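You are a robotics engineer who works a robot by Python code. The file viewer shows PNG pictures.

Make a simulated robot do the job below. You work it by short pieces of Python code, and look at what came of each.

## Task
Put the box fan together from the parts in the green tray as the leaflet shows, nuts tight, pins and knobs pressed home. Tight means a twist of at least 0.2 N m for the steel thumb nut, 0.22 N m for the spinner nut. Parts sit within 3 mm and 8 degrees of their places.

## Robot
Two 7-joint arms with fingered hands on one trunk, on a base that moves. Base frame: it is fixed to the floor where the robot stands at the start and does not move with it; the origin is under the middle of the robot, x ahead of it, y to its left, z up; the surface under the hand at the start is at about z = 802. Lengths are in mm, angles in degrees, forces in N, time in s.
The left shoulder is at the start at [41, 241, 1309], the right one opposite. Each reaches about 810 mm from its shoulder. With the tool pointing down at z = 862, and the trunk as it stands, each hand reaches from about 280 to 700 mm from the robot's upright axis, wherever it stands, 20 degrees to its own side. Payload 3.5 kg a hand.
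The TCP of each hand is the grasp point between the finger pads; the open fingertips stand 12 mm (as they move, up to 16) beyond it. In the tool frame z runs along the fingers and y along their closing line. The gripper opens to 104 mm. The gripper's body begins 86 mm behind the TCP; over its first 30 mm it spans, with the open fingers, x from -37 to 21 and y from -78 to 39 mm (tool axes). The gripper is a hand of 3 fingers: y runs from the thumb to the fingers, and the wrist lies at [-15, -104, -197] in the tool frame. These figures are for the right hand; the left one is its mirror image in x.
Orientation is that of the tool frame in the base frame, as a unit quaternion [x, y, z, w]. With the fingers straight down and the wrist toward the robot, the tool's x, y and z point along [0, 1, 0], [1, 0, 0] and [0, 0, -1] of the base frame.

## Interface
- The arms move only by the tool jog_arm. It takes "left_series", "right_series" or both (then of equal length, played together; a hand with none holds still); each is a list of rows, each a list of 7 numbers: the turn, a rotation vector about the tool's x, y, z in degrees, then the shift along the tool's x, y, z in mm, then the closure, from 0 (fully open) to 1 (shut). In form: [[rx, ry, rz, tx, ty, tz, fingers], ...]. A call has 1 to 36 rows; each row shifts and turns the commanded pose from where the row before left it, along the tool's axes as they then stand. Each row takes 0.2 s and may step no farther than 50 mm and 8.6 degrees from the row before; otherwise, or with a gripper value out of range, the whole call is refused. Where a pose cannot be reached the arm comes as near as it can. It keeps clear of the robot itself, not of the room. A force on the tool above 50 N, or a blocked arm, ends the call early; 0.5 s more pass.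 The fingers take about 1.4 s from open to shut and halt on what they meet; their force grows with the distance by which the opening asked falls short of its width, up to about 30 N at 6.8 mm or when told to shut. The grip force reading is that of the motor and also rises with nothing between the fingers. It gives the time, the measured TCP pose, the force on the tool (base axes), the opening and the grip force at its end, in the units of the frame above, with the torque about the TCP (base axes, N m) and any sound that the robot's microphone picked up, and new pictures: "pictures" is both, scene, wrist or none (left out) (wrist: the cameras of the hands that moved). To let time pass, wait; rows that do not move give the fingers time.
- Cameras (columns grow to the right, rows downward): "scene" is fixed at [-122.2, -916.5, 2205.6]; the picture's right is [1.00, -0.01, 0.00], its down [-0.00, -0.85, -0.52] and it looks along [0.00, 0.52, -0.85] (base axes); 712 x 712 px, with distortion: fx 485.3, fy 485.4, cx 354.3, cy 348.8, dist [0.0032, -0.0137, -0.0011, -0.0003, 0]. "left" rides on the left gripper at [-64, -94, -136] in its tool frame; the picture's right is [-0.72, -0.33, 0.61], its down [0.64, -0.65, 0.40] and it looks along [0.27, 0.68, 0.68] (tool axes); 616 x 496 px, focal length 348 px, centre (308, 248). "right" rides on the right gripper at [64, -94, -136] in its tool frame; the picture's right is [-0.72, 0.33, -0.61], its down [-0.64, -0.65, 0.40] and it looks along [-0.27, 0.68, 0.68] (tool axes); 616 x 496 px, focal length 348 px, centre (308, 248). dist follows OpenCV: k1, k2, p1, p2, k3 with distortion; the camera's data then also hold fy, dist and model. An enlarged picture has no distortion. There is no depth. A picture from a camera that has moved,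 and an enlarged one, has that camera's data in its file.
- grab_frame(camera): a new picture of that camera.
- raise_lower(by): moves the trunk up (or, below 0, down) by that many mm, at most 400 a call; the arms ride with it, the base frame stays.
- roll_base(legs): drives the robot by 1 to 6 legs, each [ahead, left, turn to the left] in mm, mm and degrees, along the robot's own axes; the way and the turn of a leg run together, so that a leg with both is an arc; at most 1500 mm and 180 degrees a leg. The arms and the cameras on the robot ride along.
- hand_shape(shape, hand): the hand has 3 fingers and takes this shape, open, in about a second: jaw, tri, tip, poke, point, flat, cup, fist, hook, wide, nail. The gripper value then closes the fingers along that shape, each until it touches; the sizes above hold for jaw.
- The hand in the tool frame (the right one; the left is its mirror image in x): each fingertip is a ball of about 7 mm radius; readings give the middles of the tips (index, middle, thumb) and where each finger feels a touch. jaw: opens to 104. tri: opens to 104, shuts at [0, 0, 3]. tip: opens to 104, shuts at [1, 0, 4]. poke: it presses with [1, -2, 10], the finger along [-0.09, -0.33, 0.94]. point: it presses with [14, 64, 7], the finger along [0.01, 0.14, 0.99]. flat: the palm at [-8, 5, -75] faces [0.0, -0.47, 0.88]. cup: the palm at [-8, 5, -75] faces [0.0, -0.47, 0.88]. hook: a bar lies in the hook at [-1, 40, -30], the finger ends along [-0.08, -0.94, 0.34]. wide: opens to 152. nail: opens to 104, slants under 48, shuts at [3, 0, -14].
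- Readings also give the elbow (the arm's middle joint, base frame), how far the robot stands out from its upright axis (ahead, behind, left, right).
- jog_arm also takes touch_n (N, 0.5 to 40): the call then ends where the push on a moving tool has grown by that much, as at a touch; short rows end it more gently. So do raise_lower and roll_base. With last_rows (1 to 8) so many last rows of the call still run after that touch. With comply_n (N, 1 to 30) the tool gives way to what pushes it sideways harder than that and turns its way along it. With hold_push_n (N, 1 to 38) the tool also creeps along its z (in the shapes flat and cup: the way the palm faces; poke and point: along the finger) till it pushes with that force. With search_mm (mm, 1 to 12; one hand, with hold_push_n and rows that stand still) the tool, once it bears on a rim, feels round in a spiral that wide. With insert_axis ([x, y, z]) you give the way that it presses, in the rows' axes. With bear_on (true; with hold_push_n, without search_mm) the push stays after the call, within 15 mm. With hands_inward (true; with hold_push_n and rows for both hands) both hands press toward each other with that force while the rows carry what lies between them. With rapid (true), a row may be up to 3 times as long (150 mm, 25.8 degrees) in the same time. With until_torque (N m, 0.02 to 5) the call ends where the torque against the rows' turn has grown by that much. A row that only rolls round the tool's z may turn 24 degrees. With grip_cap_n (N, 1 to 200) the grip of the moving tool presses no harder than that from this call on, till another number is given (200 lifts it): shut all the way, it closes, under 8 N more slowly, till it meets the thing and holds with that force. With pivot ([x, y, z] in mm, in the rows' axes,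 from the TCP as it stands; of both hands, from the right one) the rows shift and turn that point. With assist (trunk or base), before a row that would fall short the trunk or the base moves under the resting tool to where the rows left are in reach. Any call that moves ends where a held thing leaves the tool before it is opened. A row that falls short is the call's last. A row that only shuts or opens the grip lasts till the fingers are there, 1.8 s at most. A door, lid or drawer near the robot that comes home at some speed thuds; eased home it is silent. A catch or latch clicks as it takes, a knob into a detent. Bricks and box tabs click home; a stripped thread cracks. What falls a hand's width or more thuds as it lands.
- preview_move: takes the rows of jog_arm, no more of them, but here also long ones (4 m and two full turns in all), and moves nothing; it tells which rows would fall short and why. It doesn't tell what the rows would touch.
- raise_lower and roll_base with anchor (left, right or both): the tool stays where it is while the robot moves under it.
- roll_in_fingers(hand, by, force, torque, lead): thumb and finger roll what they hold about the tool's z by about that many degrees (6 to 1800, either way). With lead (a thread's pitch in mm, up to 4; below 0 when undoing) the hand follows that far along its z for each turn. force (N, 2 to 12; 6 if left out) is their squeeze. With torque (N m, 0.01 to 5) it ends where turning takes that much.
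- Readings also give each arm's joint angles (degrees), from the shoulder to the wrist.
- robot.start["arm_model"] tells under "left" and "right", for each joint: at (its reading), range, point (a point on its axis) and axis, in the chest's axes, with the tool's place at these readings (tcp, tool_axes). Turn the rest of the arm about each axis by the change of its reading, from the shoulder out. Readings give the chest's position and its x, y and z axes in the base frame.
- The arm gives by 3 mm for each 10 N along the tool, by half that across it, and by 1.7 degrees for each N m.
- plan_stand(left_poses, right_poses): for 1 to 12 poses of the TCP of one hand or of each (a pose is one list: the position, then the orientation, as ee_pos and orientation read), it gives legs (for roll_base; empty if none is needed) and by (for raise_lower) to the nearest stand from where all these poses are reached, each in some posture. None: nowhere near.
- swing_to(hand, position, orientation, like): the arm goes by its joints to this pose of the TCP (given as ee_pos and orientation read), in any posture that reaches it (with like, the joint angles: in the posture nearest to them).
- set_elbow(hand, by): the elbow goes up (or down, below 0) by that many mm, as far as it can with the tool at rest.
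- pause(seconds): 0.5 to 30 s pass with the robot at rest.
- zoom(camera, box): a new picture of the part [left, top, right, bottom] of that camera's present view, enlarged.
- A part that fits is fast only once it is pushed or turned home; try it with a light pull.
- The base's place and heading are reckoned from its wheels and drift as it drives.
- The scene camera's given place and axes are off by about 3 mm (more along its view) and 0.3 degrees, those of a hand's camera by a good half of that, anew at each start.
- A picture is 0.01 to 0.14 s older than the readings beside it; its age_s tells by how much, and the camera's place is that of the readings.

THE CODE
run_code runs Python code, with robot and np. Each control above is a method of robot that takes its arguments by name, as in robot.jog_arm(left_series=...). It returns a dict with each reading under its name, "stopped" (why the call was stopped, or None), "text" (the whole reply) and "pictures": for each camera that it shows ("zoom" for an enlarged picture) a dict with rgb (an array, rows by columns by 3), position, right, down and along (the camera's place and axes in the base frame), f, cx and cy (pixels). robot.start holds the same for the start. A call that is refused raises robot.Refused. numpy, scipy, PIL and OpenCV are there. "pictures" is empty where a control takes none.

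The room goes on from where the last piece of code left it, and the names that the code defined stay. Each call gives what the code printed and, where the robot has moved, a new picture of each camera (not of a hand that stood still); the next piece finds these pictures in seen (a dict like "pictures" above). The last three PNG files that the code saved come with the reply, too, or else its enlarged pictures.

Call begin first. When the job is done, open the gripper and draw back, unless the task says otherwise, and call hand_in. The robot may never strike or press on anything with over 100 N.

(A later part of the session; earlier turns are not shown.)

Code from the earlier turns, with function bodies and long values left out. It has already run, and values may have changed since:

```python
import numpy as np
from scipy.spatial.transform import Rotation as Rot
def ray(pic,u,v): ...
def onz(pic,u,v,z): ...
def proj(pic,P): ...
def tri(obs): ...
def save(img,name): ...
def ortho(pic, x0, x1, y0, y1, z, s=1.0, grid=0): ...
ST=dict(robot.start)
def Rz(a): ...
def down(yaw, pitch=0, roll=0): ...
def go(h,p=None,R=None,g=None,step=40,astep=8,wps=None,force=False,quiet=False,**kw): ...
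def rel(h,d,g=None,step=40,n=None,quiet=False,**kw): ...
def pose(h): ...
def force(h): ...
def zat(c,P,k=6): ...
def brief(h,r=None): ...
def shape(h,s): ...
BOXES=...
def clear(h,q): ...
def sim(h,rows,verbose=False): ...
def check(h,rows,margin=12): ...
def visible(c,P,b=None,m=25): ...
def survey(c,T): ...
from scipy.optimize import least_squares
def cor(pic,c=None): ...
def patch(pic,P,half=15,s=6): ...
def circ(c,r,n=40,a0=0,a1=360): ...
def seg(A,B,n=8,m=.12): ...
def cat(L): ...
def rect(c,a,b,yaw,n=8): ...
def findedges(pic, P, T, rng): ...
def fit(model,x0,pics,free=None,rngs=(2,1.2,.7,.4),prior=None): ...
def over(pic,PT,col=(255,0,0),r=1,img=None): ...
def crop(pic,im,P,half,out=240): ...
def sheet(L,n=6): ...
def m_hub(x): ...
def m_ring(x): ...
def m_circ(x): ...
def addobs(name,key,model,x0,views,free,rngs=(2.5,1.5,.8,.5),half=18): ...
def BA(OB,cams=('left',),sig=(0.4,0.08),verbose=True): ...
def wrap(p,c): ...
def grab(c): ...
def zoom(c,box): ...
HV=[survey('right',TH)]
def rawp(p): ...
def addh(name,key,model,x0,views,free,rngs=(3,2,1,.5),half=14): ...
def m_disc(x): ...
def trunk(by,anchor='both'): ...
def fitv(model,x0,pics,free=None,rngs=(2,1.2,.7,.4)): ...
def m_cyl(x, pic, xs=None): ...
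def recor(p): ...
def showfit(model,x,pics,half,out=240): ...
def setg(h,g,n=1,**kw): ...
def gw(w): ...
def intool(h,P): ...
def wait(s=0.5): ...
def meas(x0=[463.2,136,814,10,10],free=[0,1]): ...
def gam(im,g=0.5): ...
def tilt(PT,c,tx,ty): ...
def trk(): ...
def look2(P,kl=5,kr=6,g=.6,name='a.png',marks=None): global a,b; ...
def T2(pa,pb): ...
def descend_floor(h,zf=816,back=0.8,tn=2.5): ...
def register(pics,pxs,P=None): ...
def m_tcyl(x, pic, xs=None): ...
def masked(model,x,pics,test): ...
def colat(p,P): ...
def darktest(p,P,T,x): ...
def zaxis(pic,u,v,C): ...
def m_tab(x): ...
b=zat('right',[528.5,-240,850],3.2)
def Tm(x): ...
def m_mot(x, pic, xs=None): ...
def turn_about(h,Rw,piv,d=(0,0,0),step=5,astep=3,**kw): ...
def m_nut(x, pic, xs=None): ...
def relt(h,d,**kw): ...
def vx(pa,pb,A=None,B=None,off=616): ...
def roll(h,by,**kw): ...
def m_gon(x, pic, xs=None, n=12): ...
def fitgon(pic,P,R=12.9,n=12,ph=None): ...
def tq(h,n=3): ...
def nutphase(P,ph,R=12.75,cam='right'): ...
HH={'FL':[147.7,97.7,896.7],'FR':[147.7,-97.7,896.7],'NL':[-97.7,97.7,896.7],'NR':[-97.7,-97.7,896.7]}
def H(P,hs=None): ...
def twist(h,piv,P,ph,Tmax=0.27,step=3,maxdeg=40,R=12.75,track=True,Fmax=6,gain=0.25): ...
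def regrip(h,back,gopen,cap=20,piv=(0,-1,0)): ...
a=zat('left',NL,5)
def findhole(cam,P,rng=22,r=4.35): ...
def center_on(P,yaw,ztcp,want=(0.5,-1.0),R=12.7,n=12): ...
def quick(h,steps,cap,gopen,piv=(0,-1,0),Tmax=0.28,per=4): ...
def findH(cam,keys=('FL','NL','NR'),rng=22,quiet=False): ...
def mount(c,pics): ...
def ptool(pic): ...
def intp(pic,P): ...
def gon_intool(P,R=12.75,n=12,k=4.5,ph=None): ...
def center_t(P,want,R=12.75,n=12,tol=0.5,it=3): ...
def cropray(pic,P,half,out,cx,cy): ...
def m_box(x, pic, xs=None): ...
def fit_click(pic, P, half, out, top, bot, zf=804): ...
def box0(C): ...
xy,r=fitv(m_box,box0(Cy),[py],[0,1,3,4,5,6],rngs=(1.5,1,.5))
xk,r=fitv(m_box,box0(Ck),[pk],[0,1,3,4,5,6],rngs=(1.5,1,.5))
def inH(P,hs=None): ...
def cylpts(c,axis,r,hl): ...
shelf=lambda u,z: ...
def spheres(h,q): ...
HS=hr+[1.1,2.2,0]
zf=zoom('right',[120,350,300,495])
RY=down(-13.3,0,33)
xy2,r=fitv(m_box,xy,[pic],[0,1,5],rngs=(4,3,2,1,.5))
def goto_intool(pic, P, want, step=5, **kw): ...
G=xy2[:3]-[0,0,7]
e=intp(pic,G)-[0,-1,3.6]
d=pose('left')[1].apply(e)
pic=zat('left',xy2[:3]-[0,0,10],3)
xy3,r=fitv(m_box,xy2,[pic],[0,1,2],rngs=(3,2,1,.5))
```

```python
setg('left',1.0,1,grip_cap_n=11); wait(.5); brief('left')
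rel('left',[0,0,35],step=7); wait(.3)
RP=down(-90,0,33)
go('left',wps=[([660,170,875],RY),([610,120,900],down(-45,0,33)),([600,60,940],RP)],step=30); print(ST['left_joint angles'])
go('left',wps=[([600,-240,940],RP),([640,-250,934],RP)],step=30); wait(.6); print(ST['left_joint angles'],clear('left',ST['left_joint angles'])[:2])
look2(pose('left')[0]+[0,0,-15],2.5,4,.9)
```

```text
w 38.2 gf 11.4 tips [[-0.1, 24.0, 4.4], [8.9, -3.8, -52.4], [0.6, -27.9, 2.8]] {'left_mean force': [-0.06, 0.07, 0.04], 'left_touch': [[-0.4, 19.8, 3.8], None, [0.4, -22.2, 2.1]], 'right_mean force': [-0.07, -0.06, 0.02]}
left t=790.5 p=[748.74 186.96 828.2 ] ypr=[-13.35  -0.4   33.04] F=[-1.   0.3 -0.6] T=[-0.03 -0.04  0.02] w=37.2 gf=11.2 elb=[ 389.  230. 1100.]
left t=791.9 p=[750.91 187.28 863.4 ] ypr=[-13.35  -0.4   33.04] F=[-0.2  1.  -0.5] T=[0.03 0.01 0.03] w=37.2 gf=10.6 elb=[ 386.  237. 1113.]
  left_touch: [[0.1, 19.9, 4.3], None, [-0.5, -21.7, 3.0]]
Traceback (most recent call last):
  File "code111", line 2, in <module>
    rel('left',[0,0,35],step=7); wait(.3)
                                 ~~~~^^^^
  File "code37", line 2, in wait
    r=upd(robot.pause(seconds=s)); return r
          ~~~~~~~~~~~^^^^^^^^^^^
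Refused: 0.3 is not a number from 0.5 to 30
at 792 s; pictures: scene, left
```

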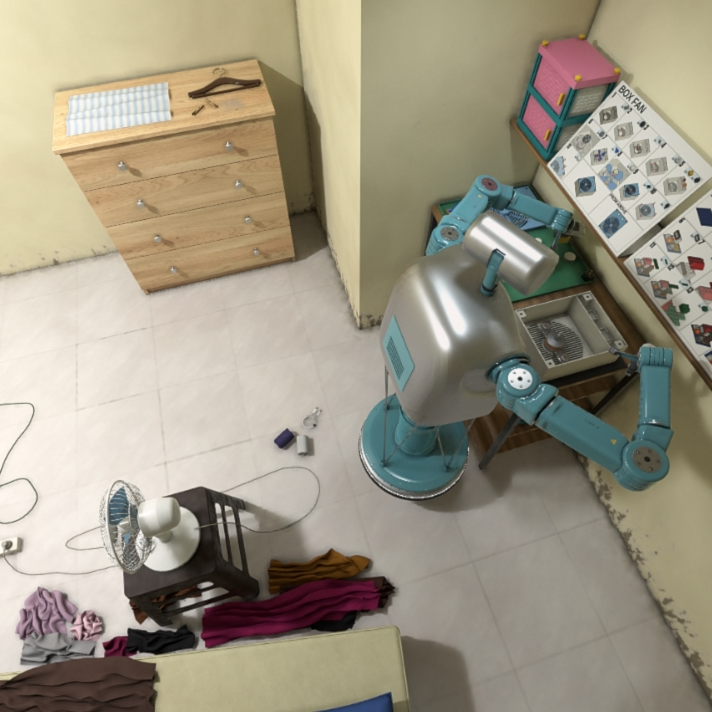

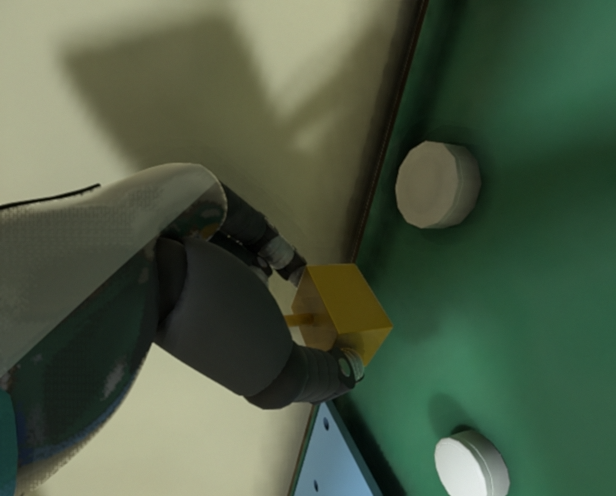

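```python
KR=zat('right',H([140,-55,875]),4); KL=zat('right',H([140,55,875]),5)
def pocket(vc,w,z=871.5):
    uf=154.6; L=[seg(H([uf+2.7,vc+w/2+2.8,z]),H([uf+2.7,vc+3,z]),8),seg(H([uf+2.7,vc-w/2-2.8,z]),H([uf+2.7,vc-3,z]),8),seg(H([uf,vc+w/2,z]),H([uf,vc+3,z]),8),seg(H([uf,vc-w/2,z]),H([uf,vc-3,z]),8)]
    for s in(1,-1):
        for o in(0,2.8): L.append(seg(H([uf,vc+s*(w/2+o),z]),H([uf-16,vc+s*(w/2+o),z]),6))
    return cat(L)
save(np.hstack([over(KR,cat([pocket(-40,43.5),circ(H(HH['FR']),4.35,16)]),r=.7),over(KL,cat([pocket(40,30),circ(H(HH['FL']),4.35,16)]),r=.7)]),'b.png')
RP=down(-90,0,33)
go('left',wps=[([660,170,875],RY),([610,120,900],down(-45,0,33)),([600,60,940],RP)],step=30); print(ST['left_joint angles'])
go('left',wps=[([600,-240,940],RP),([640,-250,934],RP)],step=30); wait(.6); print(ST['left_joint angles'],clear('left',ST['left_joint angles'])[:2])
look2(pose('left')[0]+[0,0,-15],2.5,4,.9)
```

```text
near (33, 'wrist', 'shelf', 0)
left t=795.1 p=[598.63  60.02 940.8 ] ypr=[-90.29   0.02  33.32] F=[-0.4 -0.3 -0.9] T=[-0.02 -0.01  0.03] w=36.6 gf=11.5 elb=[ 271.  316. 1151.]
  left_touch: [[0.1, 19.5, 3.2], None, [0.8, -21.9, 2.3]]
[101.8, 74.7, -99.4, 112.7, 106.4, -37.3, -73.1]
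near (31, 'wrist', 'shelf', 12)
left t=798.2 p=[ 639.43 -251.91  931.9 ] ypr=[-90.12  -0.21  32.99] F=[-0.5  0.5 -0.2] T=[-0.03  0.03  0.02] w=36.6 gf=11.1 elb=[ 452.  112. 1143.]
  left_touch: [[0.6, 19.9, 4.3], None, [0.6, -21.6, 2.9]]
[99.0, 21.5, -97.2, 96.8, 62.3, -39.8, -11.6] [(32, 'wrist', 'shelf'), (38, 'flange', 'shelf')]
at 799 s; pictures: scene, left, b.png, a.png
```

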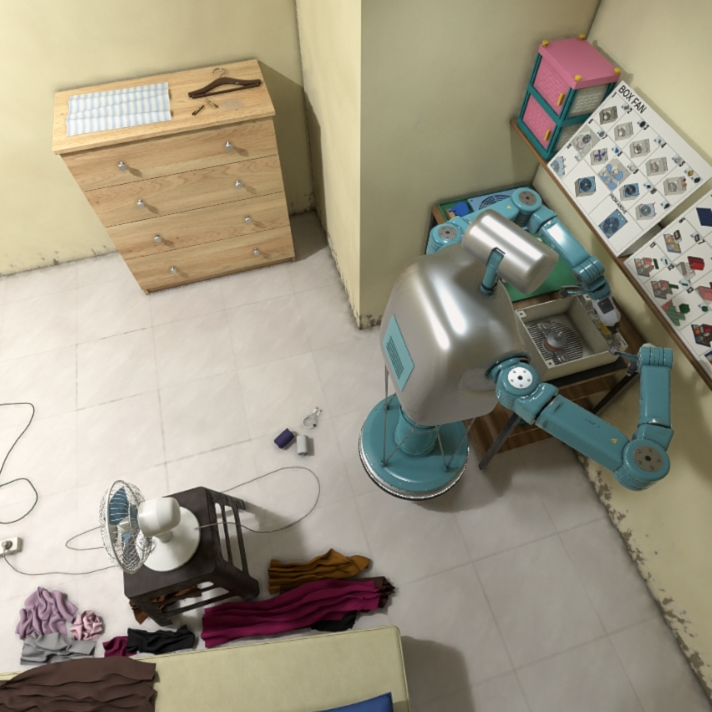

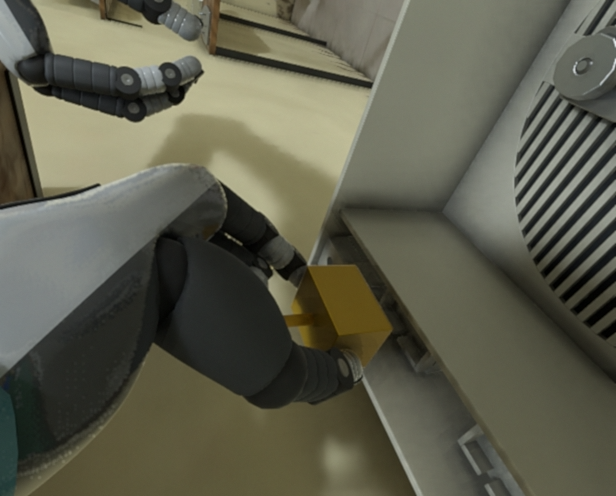

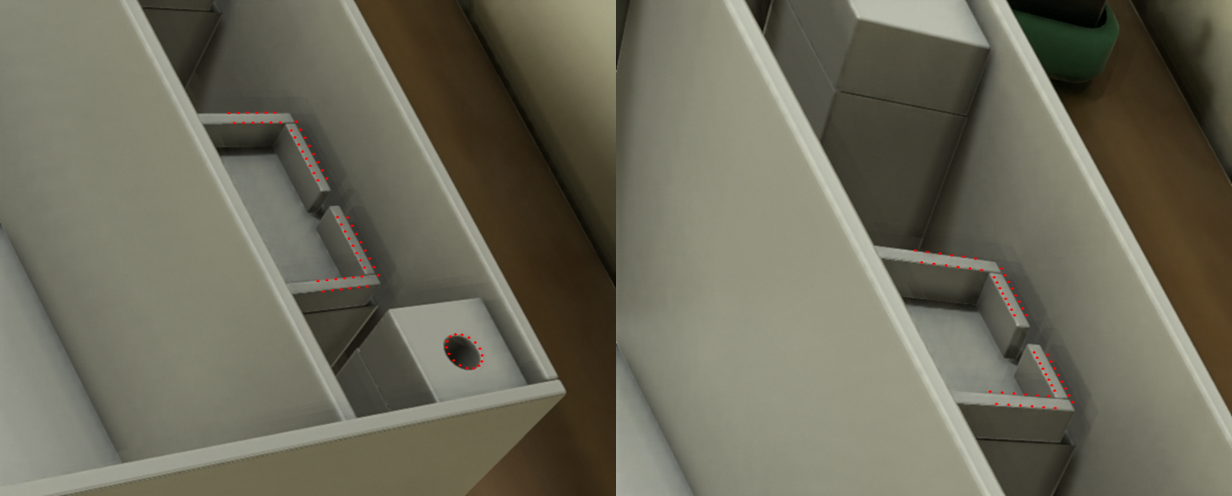

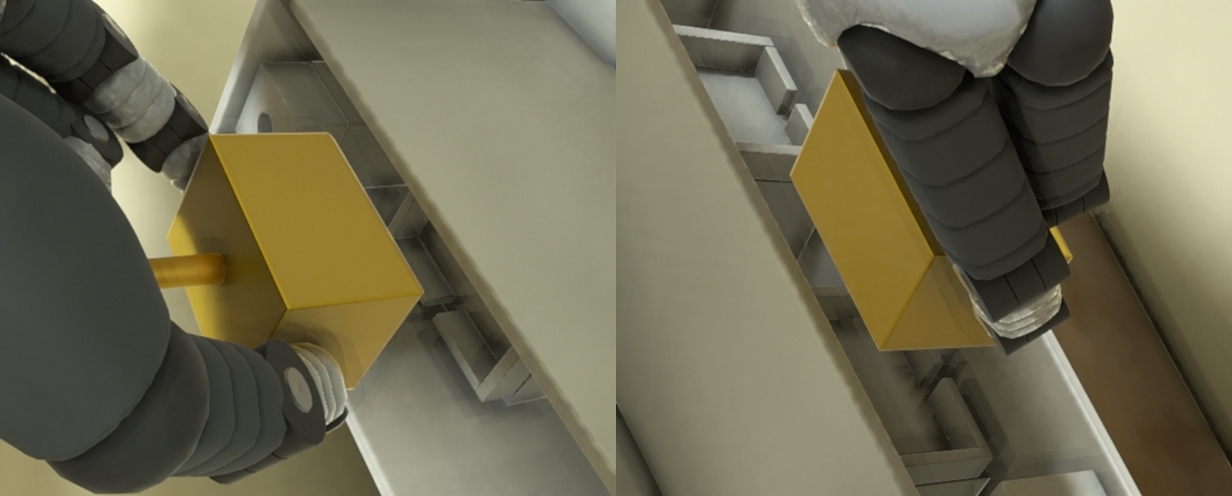

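```python
def reg1(pic,px,P):
    return register([pic],[px],np.array(P,float))[0][0]
def regfit(pic,PT,rngs=(2,1.2,.7,.4),depth=False):
    M=np.array([pic['right'],pic['down'],pic['along']]).T
    c=PT[0].mean(0)-pic['position']; c/=np.linalg.norm(c); e1=np.cross(c,M[:,1]);e1/=np.linalg.norm(e1); B=np.array([e1,np.cross(c,e1),c]).T
    x,r=fit(lambda x:(PT[0]+B@x,PT[1]),[0,0,0],[pic],[0,1,2] if depth else [0,1],rngs)
    n=dict(pic); n['position']=pic['position']-B@x; print('reg',pic['cam'],(B@x).round(2),round(r,3)); return n
A=reg1(a,(478,400),H([157.3,-40+21.75+2.8,871.5])); B=reg1(b,(990-616,453),H([157.3,-40-21.75-2.8,871.5]))
print(A['position']-a['position'],B['position']-b['position'])
from itertools import product
def boxcorner(x,sx,sy,bot):
    R=Rot.from_rotvec(np.radians([x[7],x[8],0]))*Rz(x[5]); return x[:3]+R.apply([sx*x[3]/2,sy*x[4]/2,-x[6]*bot])
def fitcorners(x0,obs,free=(0,1,2,5,7,8)):
    x=np.array(x0,float); free=list(free)
    def res(y):
        x[free]=y; return np.concatenate([(proj(p,boxcorner(x,*k))[0]-px)*np.linalg.norm(x[:3]-p['position'])/p['f'] for p,k,px in obs])
    o=least_squares(res,x[free]); x[free]=o.x; return x,np.abs(o.fun).max()
p=pose('left')[0]
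obs=[(A,(-1,-1,0),(213,134)),(A,(-1,-1,1),(330,132)),(A,(-1,1,0),(287,310)),(A,(-1,1,1),(423,293)),(A,(1,-1,0),(168,238)),
     (B,(-1,1,0),(837-616,69)),(B,(-1,1,1),(791-616,175)),(B,(-1,-1,1),(878-616,350)),(B,(-1,-1,0),(934-616,256))]
x,e=fitcorners([p[0]+2,p[1],p[2]+4,32.2,43,0,28.6,0,0],obs); print(x,e,'top in H',inH(x[:3]),'bottom in H',inH((boxcorner(x,1,1,1)+boxcorner(x,-1,-1,1))/2))
xl,e=fitcorners(x,obs[:5]); print(xl,e)
xf,e=fitcorners(x,obs,range(9)); print(xf,e)
save(np.hstack([over(p_,cat([m_box(x,p_),pocket(-40,43.5),pocket(40,30)]),r=.7) for p_ in (A,B)]),'a.png')
```

```text
[-0.58  1.05 -1.19] [ 0.84 -1.21  0.  ]
[ 641.34 -249.99  935.82   32.2    43.     -1.24   28.6     0.47   -0.87] 1.084927488477911 top in H [130.56 -39.35 935.82] bottom in H [131.   -39.11 907.23]
[ 642.52 -251.27  934.55   32.2    43.     -0.51   28.6     1.14   -1.04] 0.5454346647544913
[ 641.13 -249.96  935.79   31.9    41.83   -1.2    28.37    0.59   -0.97] 0.8006025688663619
at 799 s; pictures: a.png
```

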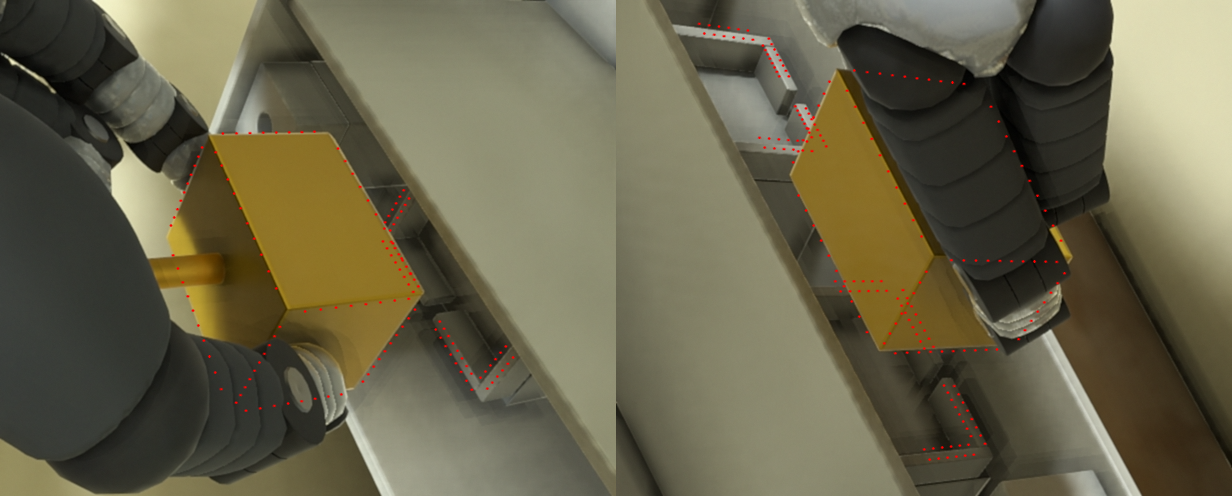

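```python
turn_about('left',Rz(0.9)*Rot.from_rotvec(np.radians([-0.5,0.9,0])),x[:3],d=[7.2,-0.6,0],quiet=True)
r=rel('left',[0,0,-31],step=4,touch_n=3); wait(.6)
look2(H([140,-50,885]),2.8,4,.9)
```

```text
left t=801.6 p=[ 646.41 -250.06  900.4 ] ypr=[-88.76   0.42  32.11] F=[ 0.2  0.7 -1.5] T=[-0.   -0.01  0.  ] w=37.1 gf=10.5 elb=[ 452.  114. 1121.]
  left_touch: [[0.2, 20.7, 4.5], None, [-0.2, -22.1, 3.2]]
at 802 s; pictures: scene, left, a.png
```

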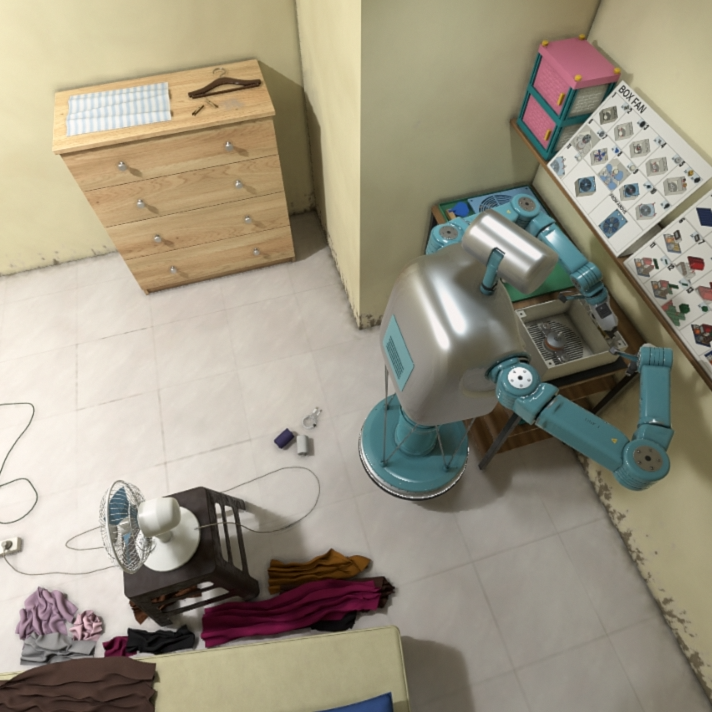

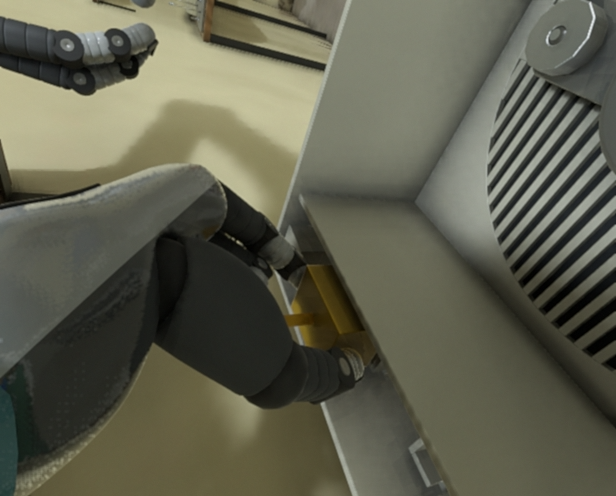

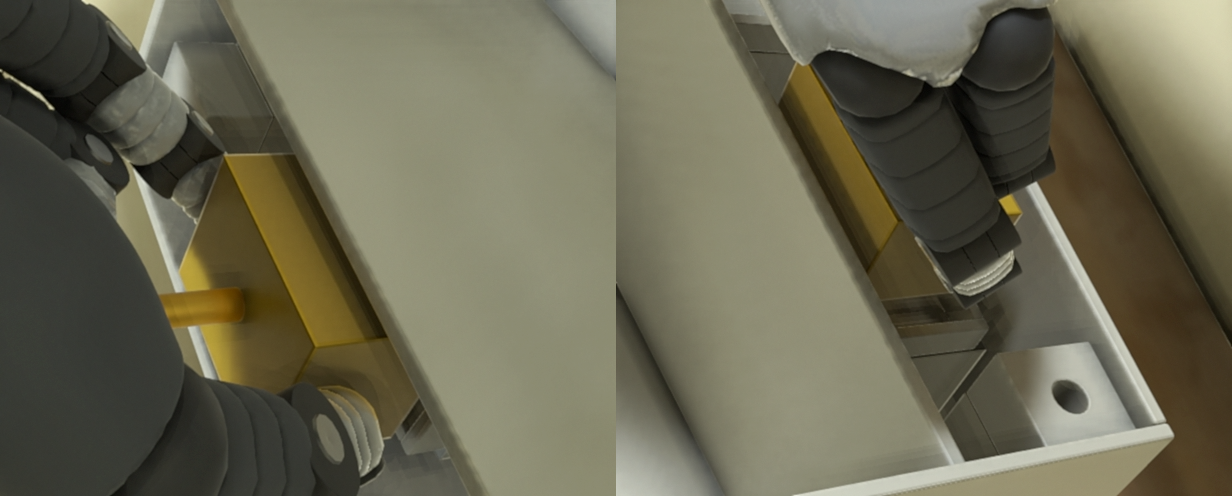

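```python
import inspect
print(pose('left'),HS)
look2(H([138,-40,875]),4,4,0.8)
```

```text
(array([ 646.44, -249.97,  900.7 ]), Rotation.from_matrix(array([[ 0.85,  0.02,  0.53],
                            [ 0.02, -1.  ,  0.01],
                            [ 0.53,  0.01, -0.85]]))) [ 510.88 -210.28   -0.16]
at 802 s; pictures: a.png
```

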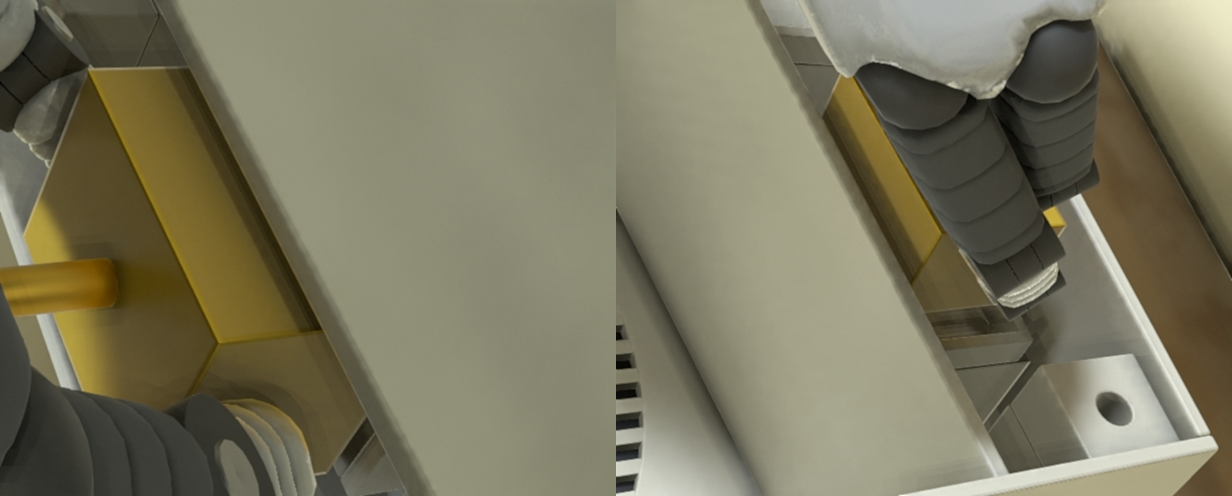

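```python
r=rel('left',[0,0,-14],step=1,touch_n=3)
print(pose('left')[0],force('left'))
wait(.5)
look2(H([138,-40,875]),4,4,0.8)
```

```text
left t=804.6 p=[ 646.23 -251.05  895.2 ] ypr=[-88.76   0.42  32.11] F=[ 0.2 -0.2  0.5] T=[ 0.01  0.02 -0.01] w=37.3 gf=11.2 elb=[ 453.  111. 1117.]
  STOPPED: stopped in row 10 (left hand): the force on the tool changed by as much as was asked; the commanded pose now lies on the row's line, as far along as the tool got
  left_touch: [[-0.6, 20.1, 3.5], None, [0.3, -21.1, 3.0]]
  stopped in row 10 (left hand): the force on the tool changed by as much as was asked; the commanded pose now lies on the row's line, as far along as the tool got
[ 646.23 -251.05  895.2 ] [ 0.16 -0.15  0.5 ]
at 805 s; pictures: scene, left, a.png
```

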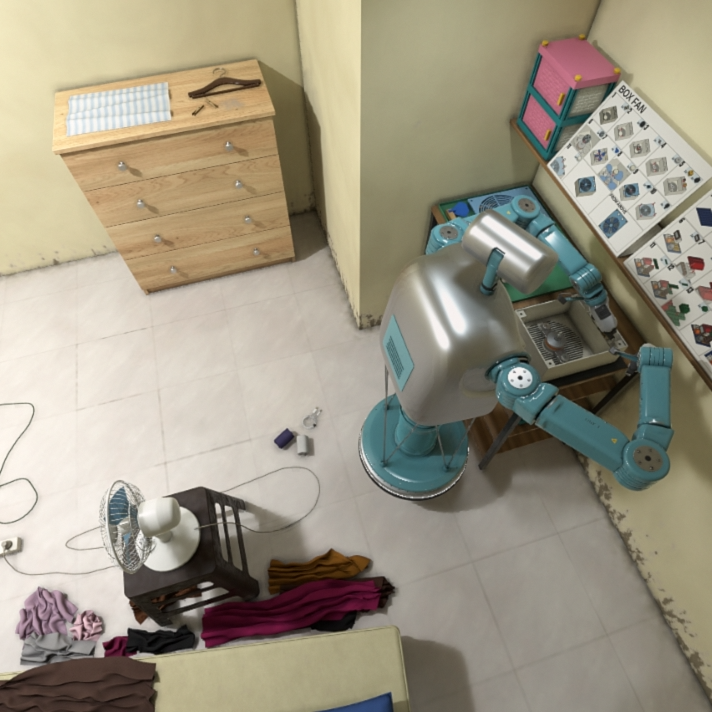

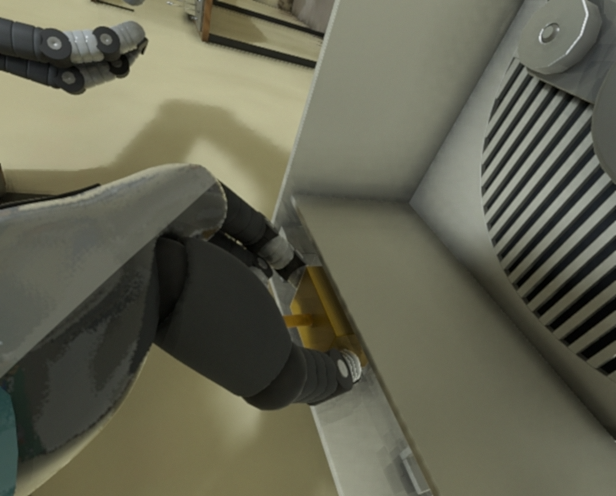

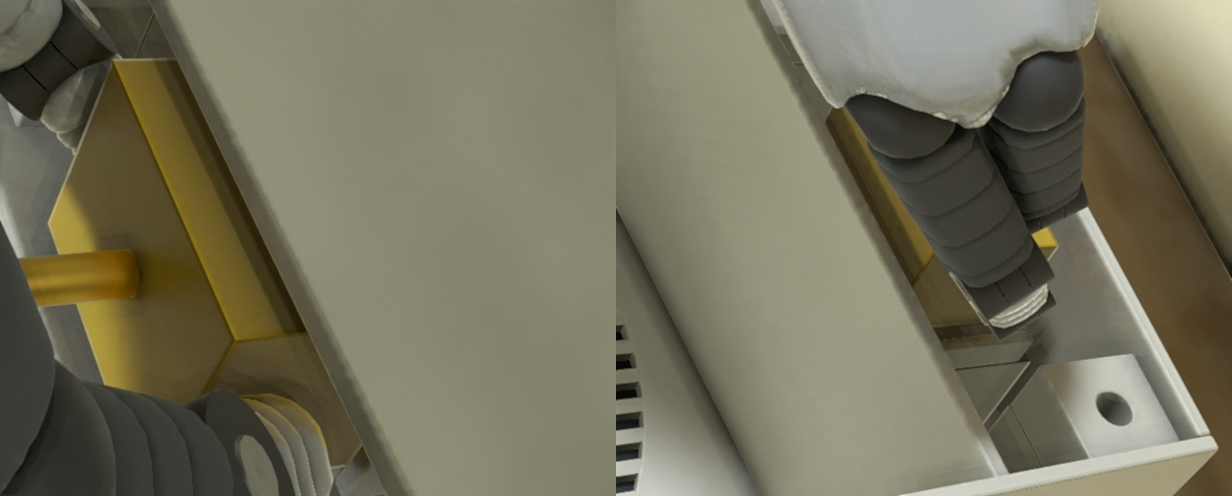

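```python
look2(H([135,-62,873]),6,10,0.7)
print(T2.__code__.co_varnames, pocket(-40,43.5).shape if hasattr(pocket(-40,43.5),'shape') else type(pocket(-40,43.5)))
```

```text
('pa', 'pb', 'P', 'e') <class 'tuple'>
at 805 s; pictures: a.png
```

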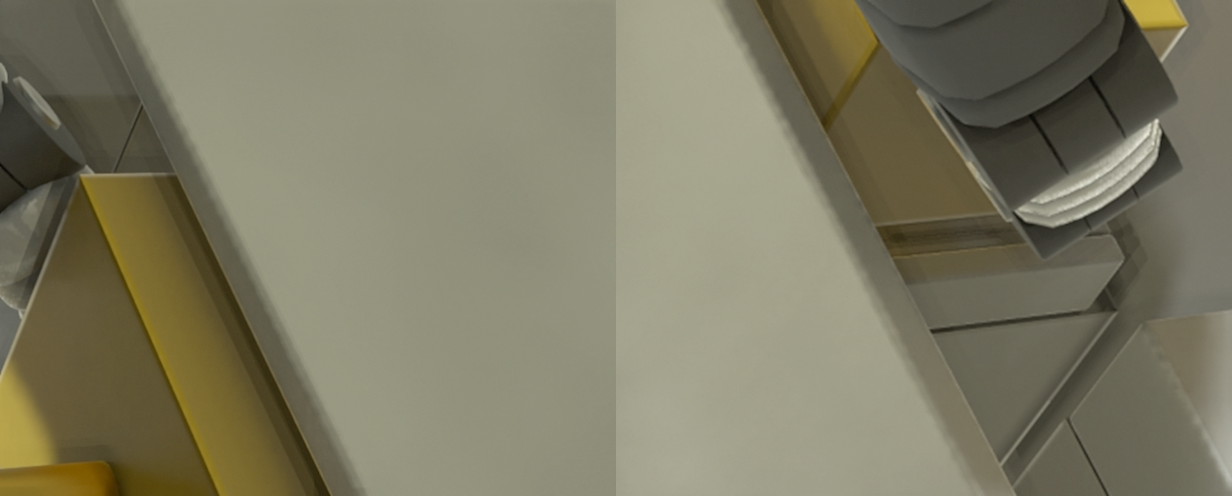

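```python
P=T2((81,175),(877,42)); print(P)
P=np.array(P[0] if isinstance(P,tuple) else P); print(inH(P))
print('far top right on z',inH(onz(b,(1186-616,26),P[2])))
for px in [(890,258),(1110,235),(905,285),(1120,262),(877,226),(1000,215)]:
    print(px,inH(onz(b,(px[0]-616,px[1]),871.5)))
for px in [(932,330),(1100,310)]:
    print(px,inH(onz(b,(px[0]-616,px[1]),864)))
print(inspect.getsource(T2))
print(b['position'])
```

```text
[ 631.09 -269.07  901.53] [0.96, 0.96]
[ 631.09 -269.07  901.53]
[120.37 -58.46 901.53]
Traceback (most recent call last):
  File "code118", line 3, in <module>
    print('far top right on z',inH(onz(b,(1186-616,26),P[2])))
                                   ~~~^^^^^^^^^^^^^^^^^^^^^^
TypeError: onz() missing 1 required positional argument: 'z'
at 805 s; pictures: none, as the robot has not moved
```

```python
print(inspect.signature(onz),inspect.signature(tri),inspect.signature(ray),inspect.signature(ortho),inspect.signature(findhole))
print('far top right on z',inH(onz(b,1186-616,26,P[2])))
for px in [(890,258),(1110,235),(905,285),(1120,262),(877,226),(1000,215)]:
    print(px,inH(onz(b,px[0]-616,px[1],871.5)))
for px in [(932,330),(1100,310)]:
    print(px,inH(onz(b,px[0]-616,px[1],864)))
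print(b['position'])
look2(H([138,-40,880]),4,5,0.7,marks=pocket(-40,43.5))
```

```text
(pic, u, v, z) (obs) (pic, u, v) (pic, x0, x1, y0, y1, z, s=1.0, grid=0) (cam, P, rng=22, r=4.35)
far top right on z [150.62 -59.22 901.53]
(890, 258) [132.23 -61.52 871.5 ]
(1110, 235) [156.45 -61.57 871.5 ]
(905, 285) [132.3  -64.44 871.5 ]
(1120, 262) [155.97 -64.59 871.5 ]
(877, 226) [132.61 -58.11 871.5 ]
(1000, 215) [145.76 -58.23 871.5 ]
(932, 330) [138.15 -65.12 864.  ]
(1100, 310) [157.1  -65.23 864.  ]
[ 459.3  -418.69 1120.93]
at 805 s; pictures: a.png
```

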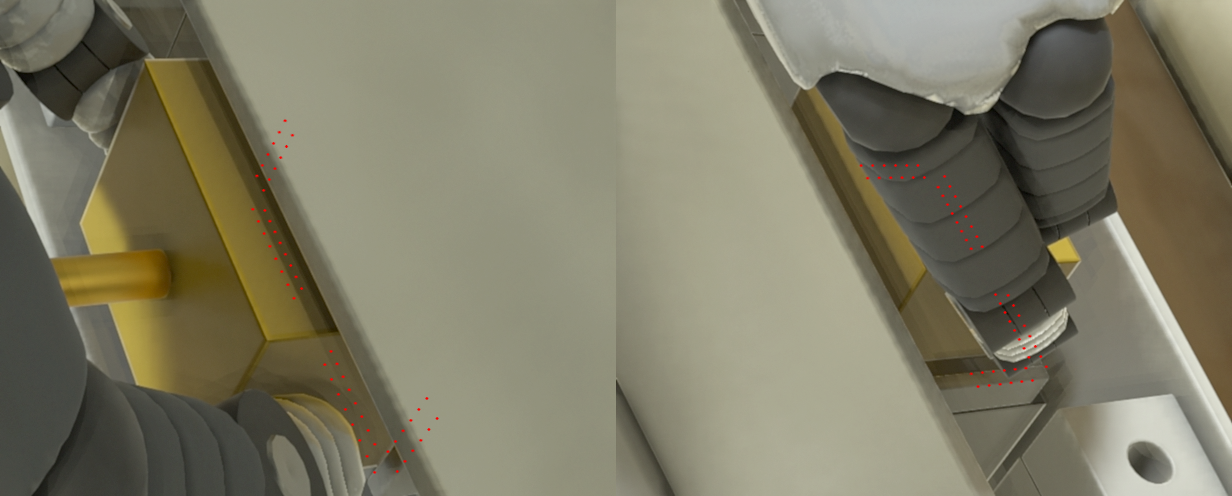

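```python
x0=np.array([647,-249,901,32,42,0,28,0,0.])
obs=[(a,(-1,-1,0),np.array([145,60])),(a,(-1,1,0),np.array([267,341])),(a,(1,-1,0),np.array([81,222])),(b,(-1,-1,0),np.array([924-616,270])),(b,(1,-1,0),np.array([1081-616,260]))]
for fr in [(0,1,2,5,7,8),(0,1,2,3,4,5,8),(0,1,2,3,4,5)]:
    x,e=fitcorners(x0,obs,fr); print(np.round(x,2),round(e,2),inH(x[:3]))
    print('  bottom', [inH(boxcorner(x,sx,sy,1)).round(1) for sx in(-1,1) for sy in(-1,1)])
print(findhole('right',H(HH['FR'])) , H(HH['FR']))
x,e=fitcorners(x0,obs)
C=[boxcorner(x,sx,sy,bt) for sx in(-1,1) for sy in(-1,1) for bt in(0,1)]
E=cat([seg(C[i],C[j],10) for i,j in[(0,1),(2,3),(4,5),(6,7),(0,2),(2,6),(6,4),(4,0),(1,3),(3,7),(7,5),(5,1)]])
look2(H([138,-40,880]),4,5,0.7,marks=E)
```

```text
[ 646.96 -248.09  902.07   32.     42.     -0.29   28.      2.04    0.13] 1.04 [136.18 -37.44 902.07]
  bottom [array([120.1, -57.4, 873.4]), array([120.2, -15.4, 874.9]), array([152.1, -57.5, 873.3]), array([152.2, -15.5, 874.8])]
[ 647.22 -248.51  901.58   31.62   41.3    -1.13   28.      0.      0.44] 1.27 [136.44 -37.86 901.58]
  bottom [array([120.1, -58.2, 873.7]), array([120.8, -16.9, 873.7]), array([151.7, -58.8, 873.5]), array([152.4, -17.5, 873.5])]
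[ 647.24 -248.57  901.6    31.48   41.2    -1.23   28.      0.      0.  ] 1.22 [136.46 -37.92 901.6 ]
  bottom [array([120.3, -58.2, 873.6]), array([121.1, -17. , 873.6]), array([151.8, -58.8, 873.6]), array([152.6, -17.6, 873.6])]
(array([ 657.58, -308.53,  896.7 ]), 0.8967496156692505, 0.02914276602294979) [ 658.31 -308.38  896.7 ]
at 805 s; pictures: a.png
```

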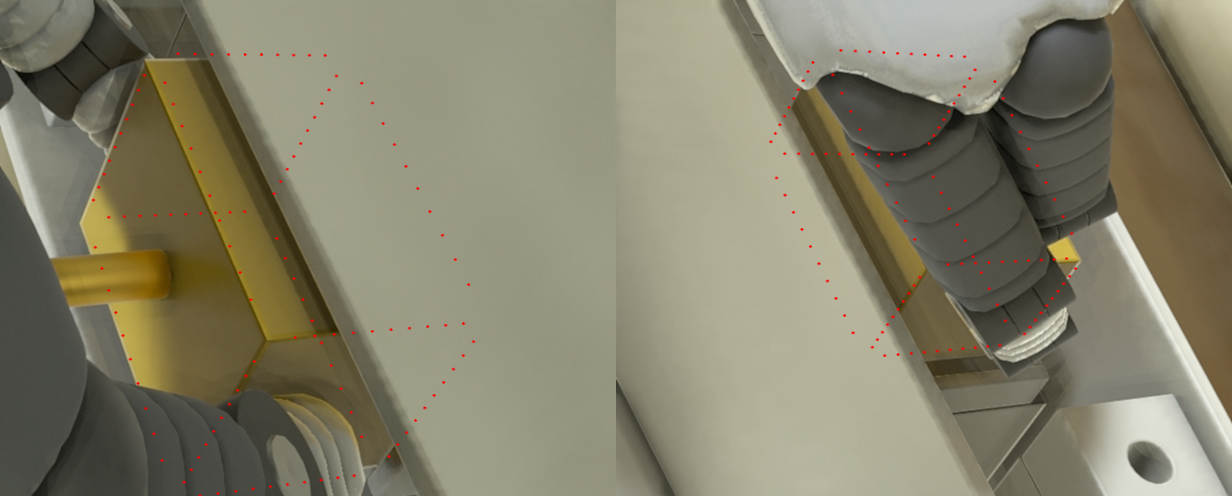

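```python
rel('left',[0,0,2],step=1,quiet=True)
rel('left',[1.2,-2.3,0],step=1,quiet=True); wait(.5)
r=rel('left',[0,0,-12],step=1,touch_n=3)
wait(.5)
look2(H([138,-40,880]),4,5,0.7)
```

```text
left t=810.2 p=[ 648.93 -252.55  886.4 ] ypr=[-88.76   0.42  32.11] F=[-0.9  0.1  1.5] T=[0.08 0.02 0.  ] w=36.3 gf=10.8 elb=[ 451.  105. 1111.]
  left_touch: [[0.4, 19.5, 3.6], None, [1.1, -21.9, 3.0]]
at 811 s; pictures: scene, left, a.png
```

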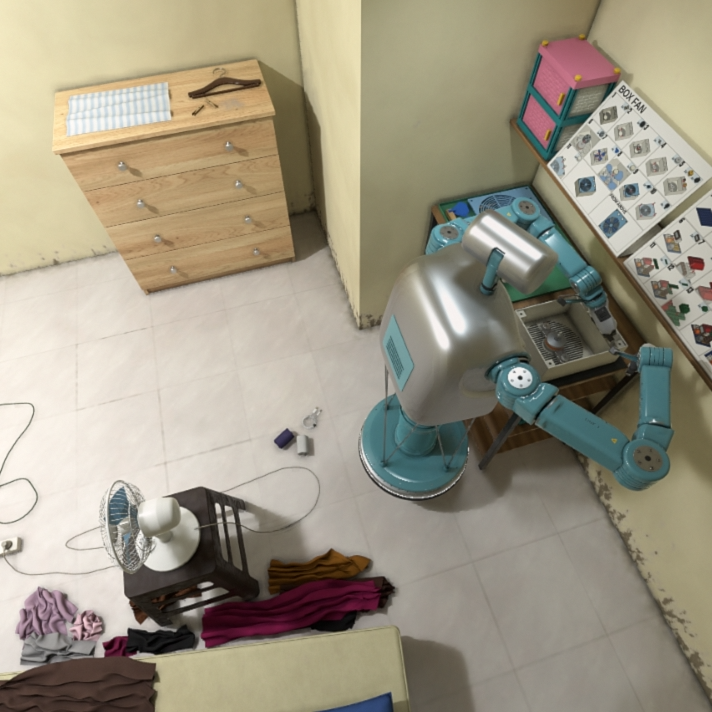

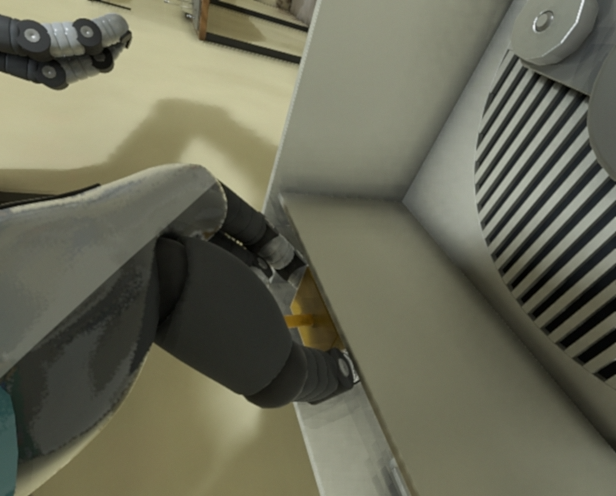

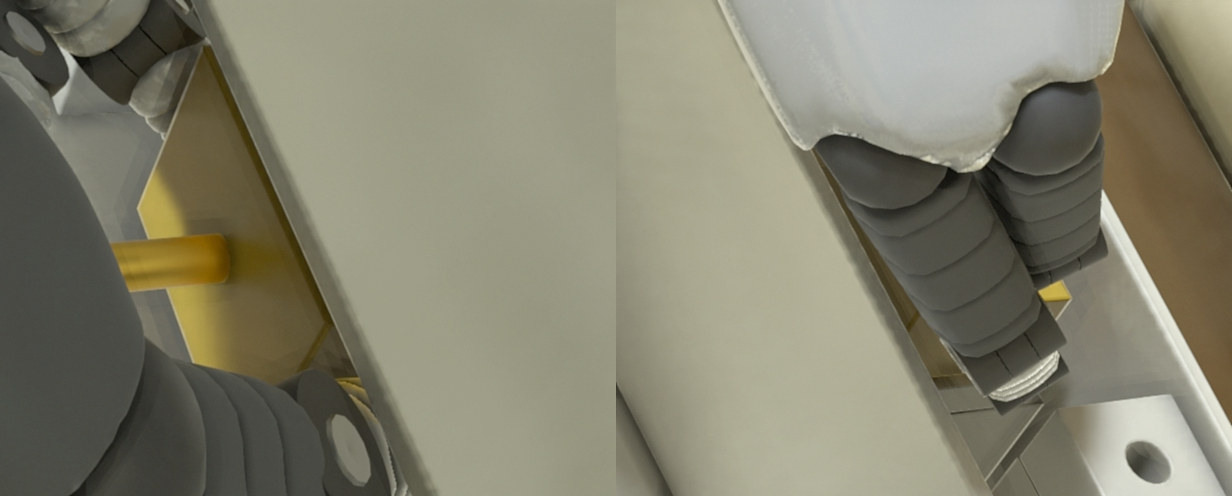

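```python
r=rel('left',[0,0,-4],step=.7,touch_n=3)
wait(.5); print(pose('left')[0],force('left'))
look2(H([138,-40,885]),4,5,0.7)
```

```text
left t=812.2 p=[ 648.61 -252.56  886.1 ] ypr=[-88.76   0.42  32.11] F=[0.6 0.2 3. ] T=[-0.03  0.02  0.  ] w=37.0 gf=11.5 elb=[ 451.  103. 1113.]
  STOPPED: stopped in row 5 (left hand): the force on the tool changed by as much as was asked; the commanded pose now lies on the row's line, as far along as the tool got
  left_touch: [[0.4, 20.1, 4.1], None, [0.6, -21.5, 3.3]]
  stopped in row 5 (left hand): the force on the tool changed by as much as was asked; the commanded pose now lies on the row's line, as far along as the tool got
[ 648.61 -252.56  886.1 ] [ 2.66 -0.87  1.4 ]
at 813 s; pictures: scene, a.png
```

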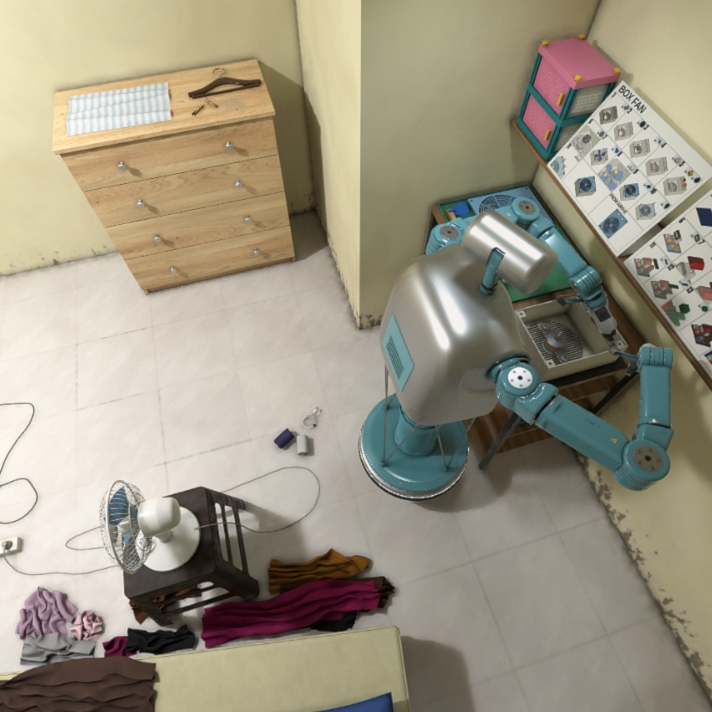

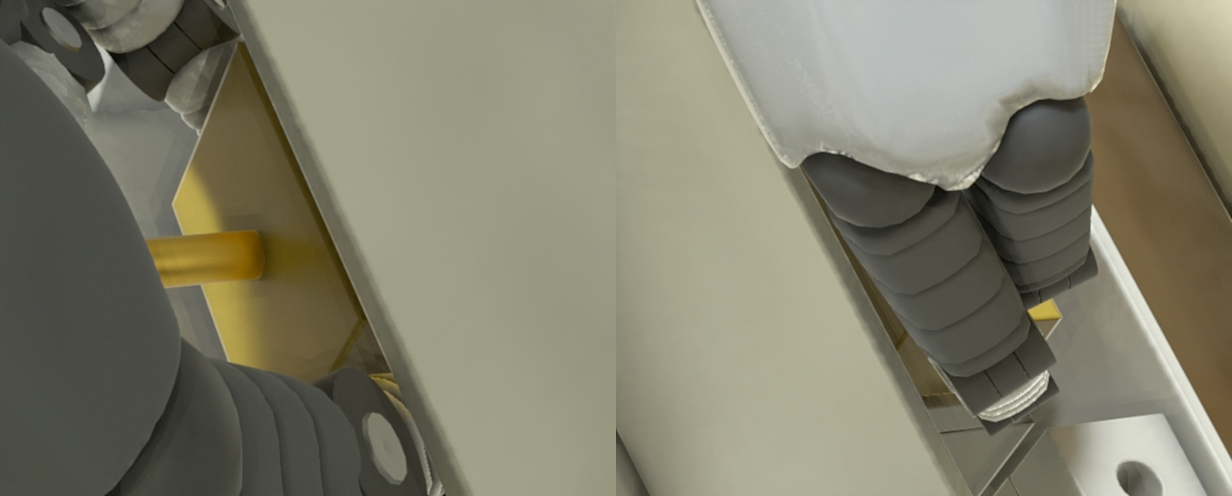

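```python
rel('left',[0,0,0.7],step=1,quiet=True)
setg('left',0.45); wait(.5)
p,R=pose('left')
rel('left',[-8,0,20],step=5,touch_n=4)
rel('left',[-25,20,35],step=15)
wait(.5)
look2(H([138,0,885]),2.5,4,0.7)
```

```text
w 54.8 gf 0.1 tips [[-0.8, 33.8, 3.7], [8.4, -3.4, -46.8], [0.5, -37.6, 3.1]] {'left_mean force': [-1.07, 2.25, 0.65], 'left_touch': [[1.6, 46.2, -9.0], None, None], 'right_mean force': [-0.01, -0.02, -0.19]}
left t=816.9 p=[ 641.07 -253.11  905.3 ] ypr=[-88.73   0.29  32.02] F=[-1.5 -0.4 -0.4] T=[ 0.03  0.02 -0.01] w=62.0 gf=0.1 elb=[ 452.  110. 1125.]
left t=818.1 p=[ 618.23 -231.89  939.9 ] ypr=[-88.73   0.31  32.13] F=[ 0.2 -0.1  0.3] T=[-0.01  0.03  0.01] w=58.1 gf=0.0 elb=[ 442.  137. 1139.]
at 819 s; pictures: scene, left, a.png
```

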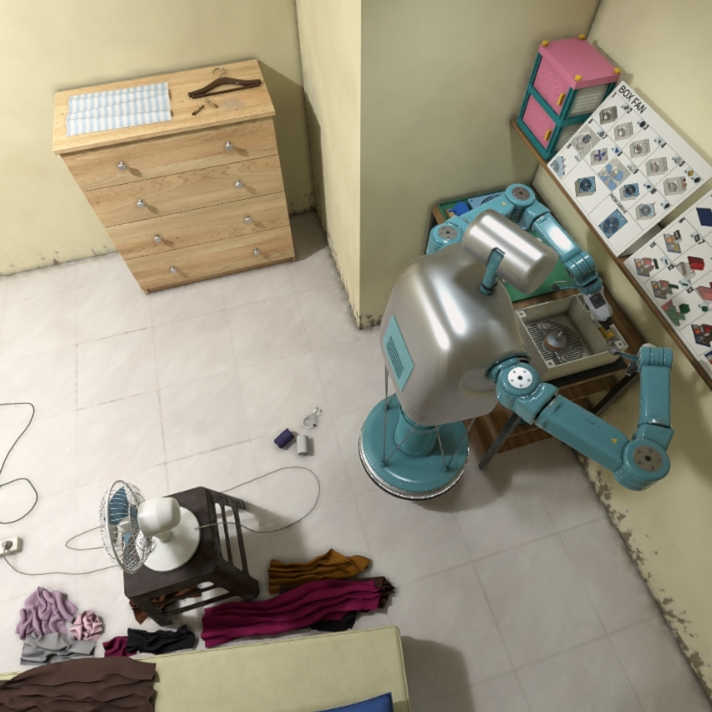

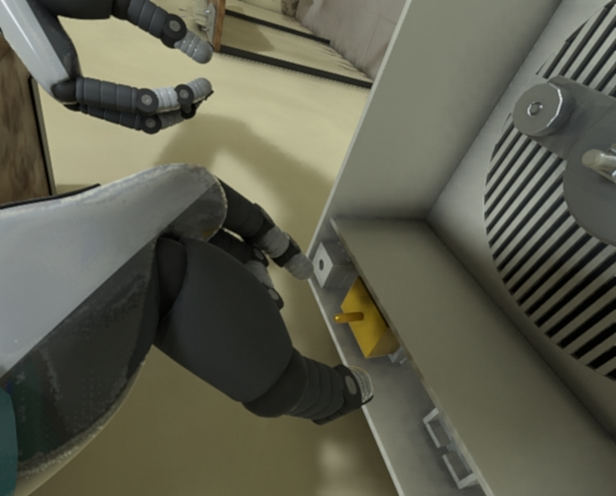

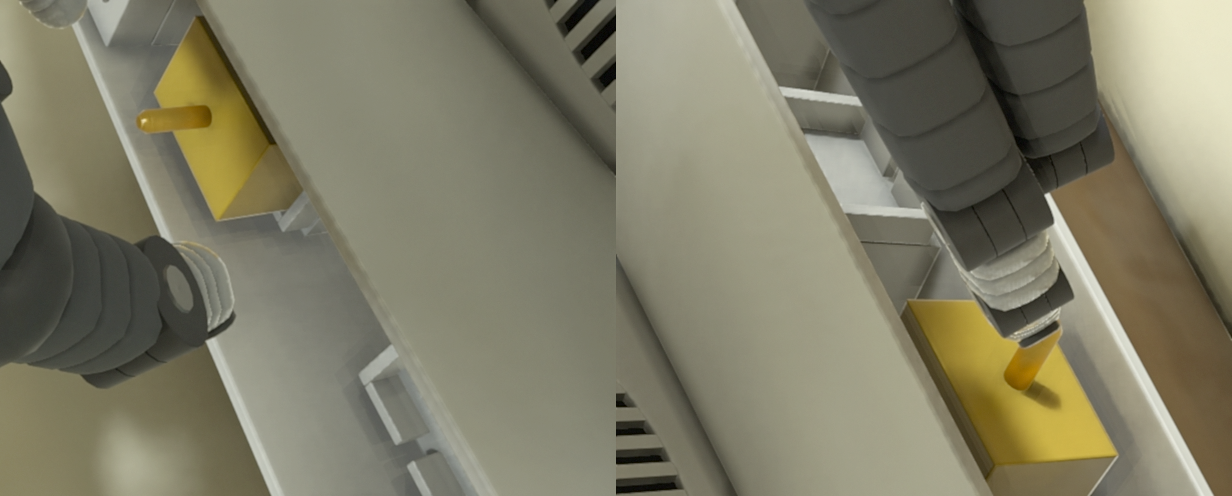

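```python
for pa,pb in [((200,17),(996,464)),((155,95),(1116,456)),((274,145),(908,299))]:
    print(inH(T2(pa,pb)))
print(inH(onz(a,218,220,892.5)))
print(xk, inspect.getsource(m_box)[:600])
go('left',wps=[((600,-200,945),down(-89,0,32)),((600,0,945),down(-87,0,33)),((700,10,900),down(-85,0,33))])
wait(.5)
a=zat('left',[773.7,10.6,825],4); save(gam(a['rgb'],.6),'a.png')
```

```text
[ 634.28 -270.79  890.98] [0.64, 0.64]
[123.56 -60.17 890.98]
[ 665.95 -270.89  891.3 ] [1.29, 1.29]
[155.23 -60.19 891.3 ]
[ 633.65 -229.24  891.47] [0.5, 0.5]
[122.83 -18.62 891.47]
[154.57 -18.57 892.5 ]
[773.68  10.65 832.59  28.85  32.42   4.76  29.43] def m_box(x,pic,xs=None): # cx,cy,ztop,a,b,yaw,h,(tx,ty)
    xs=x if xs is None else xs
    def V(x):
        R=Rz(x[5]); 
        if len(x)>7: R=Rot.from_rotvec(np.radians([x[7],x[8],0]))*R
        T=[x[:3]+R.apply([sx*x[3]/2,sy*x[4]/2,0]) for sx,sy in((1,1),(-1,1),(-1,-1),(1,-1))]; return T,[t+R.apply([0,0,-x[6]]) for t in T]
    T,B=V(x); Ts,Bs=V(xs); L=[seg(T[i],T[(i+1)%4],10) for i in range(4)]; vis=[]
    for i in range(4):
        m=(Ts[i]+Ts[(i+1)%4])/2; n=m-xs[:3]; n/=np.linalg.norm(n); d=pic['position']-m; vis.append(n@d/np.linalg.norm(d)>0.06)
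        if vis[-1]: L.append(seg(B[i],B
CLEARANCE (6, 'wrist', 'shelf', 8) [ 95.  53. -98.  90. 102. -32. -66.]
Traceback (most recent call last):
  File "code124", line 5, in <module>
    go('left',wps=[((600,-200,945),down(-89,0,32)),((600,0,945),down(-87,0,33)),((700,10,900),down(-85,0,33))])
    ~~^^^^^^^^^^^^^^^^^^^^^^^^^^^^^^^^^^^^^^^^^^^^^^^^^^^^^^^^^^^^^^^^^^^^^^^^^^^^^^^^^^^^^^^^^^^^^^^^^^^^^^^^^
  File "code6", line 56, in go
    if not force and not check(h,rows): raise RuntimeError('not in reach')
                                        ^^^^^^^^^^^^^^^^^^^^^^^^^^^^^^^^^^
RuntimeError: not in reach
at 819 s; pictures: scene
```

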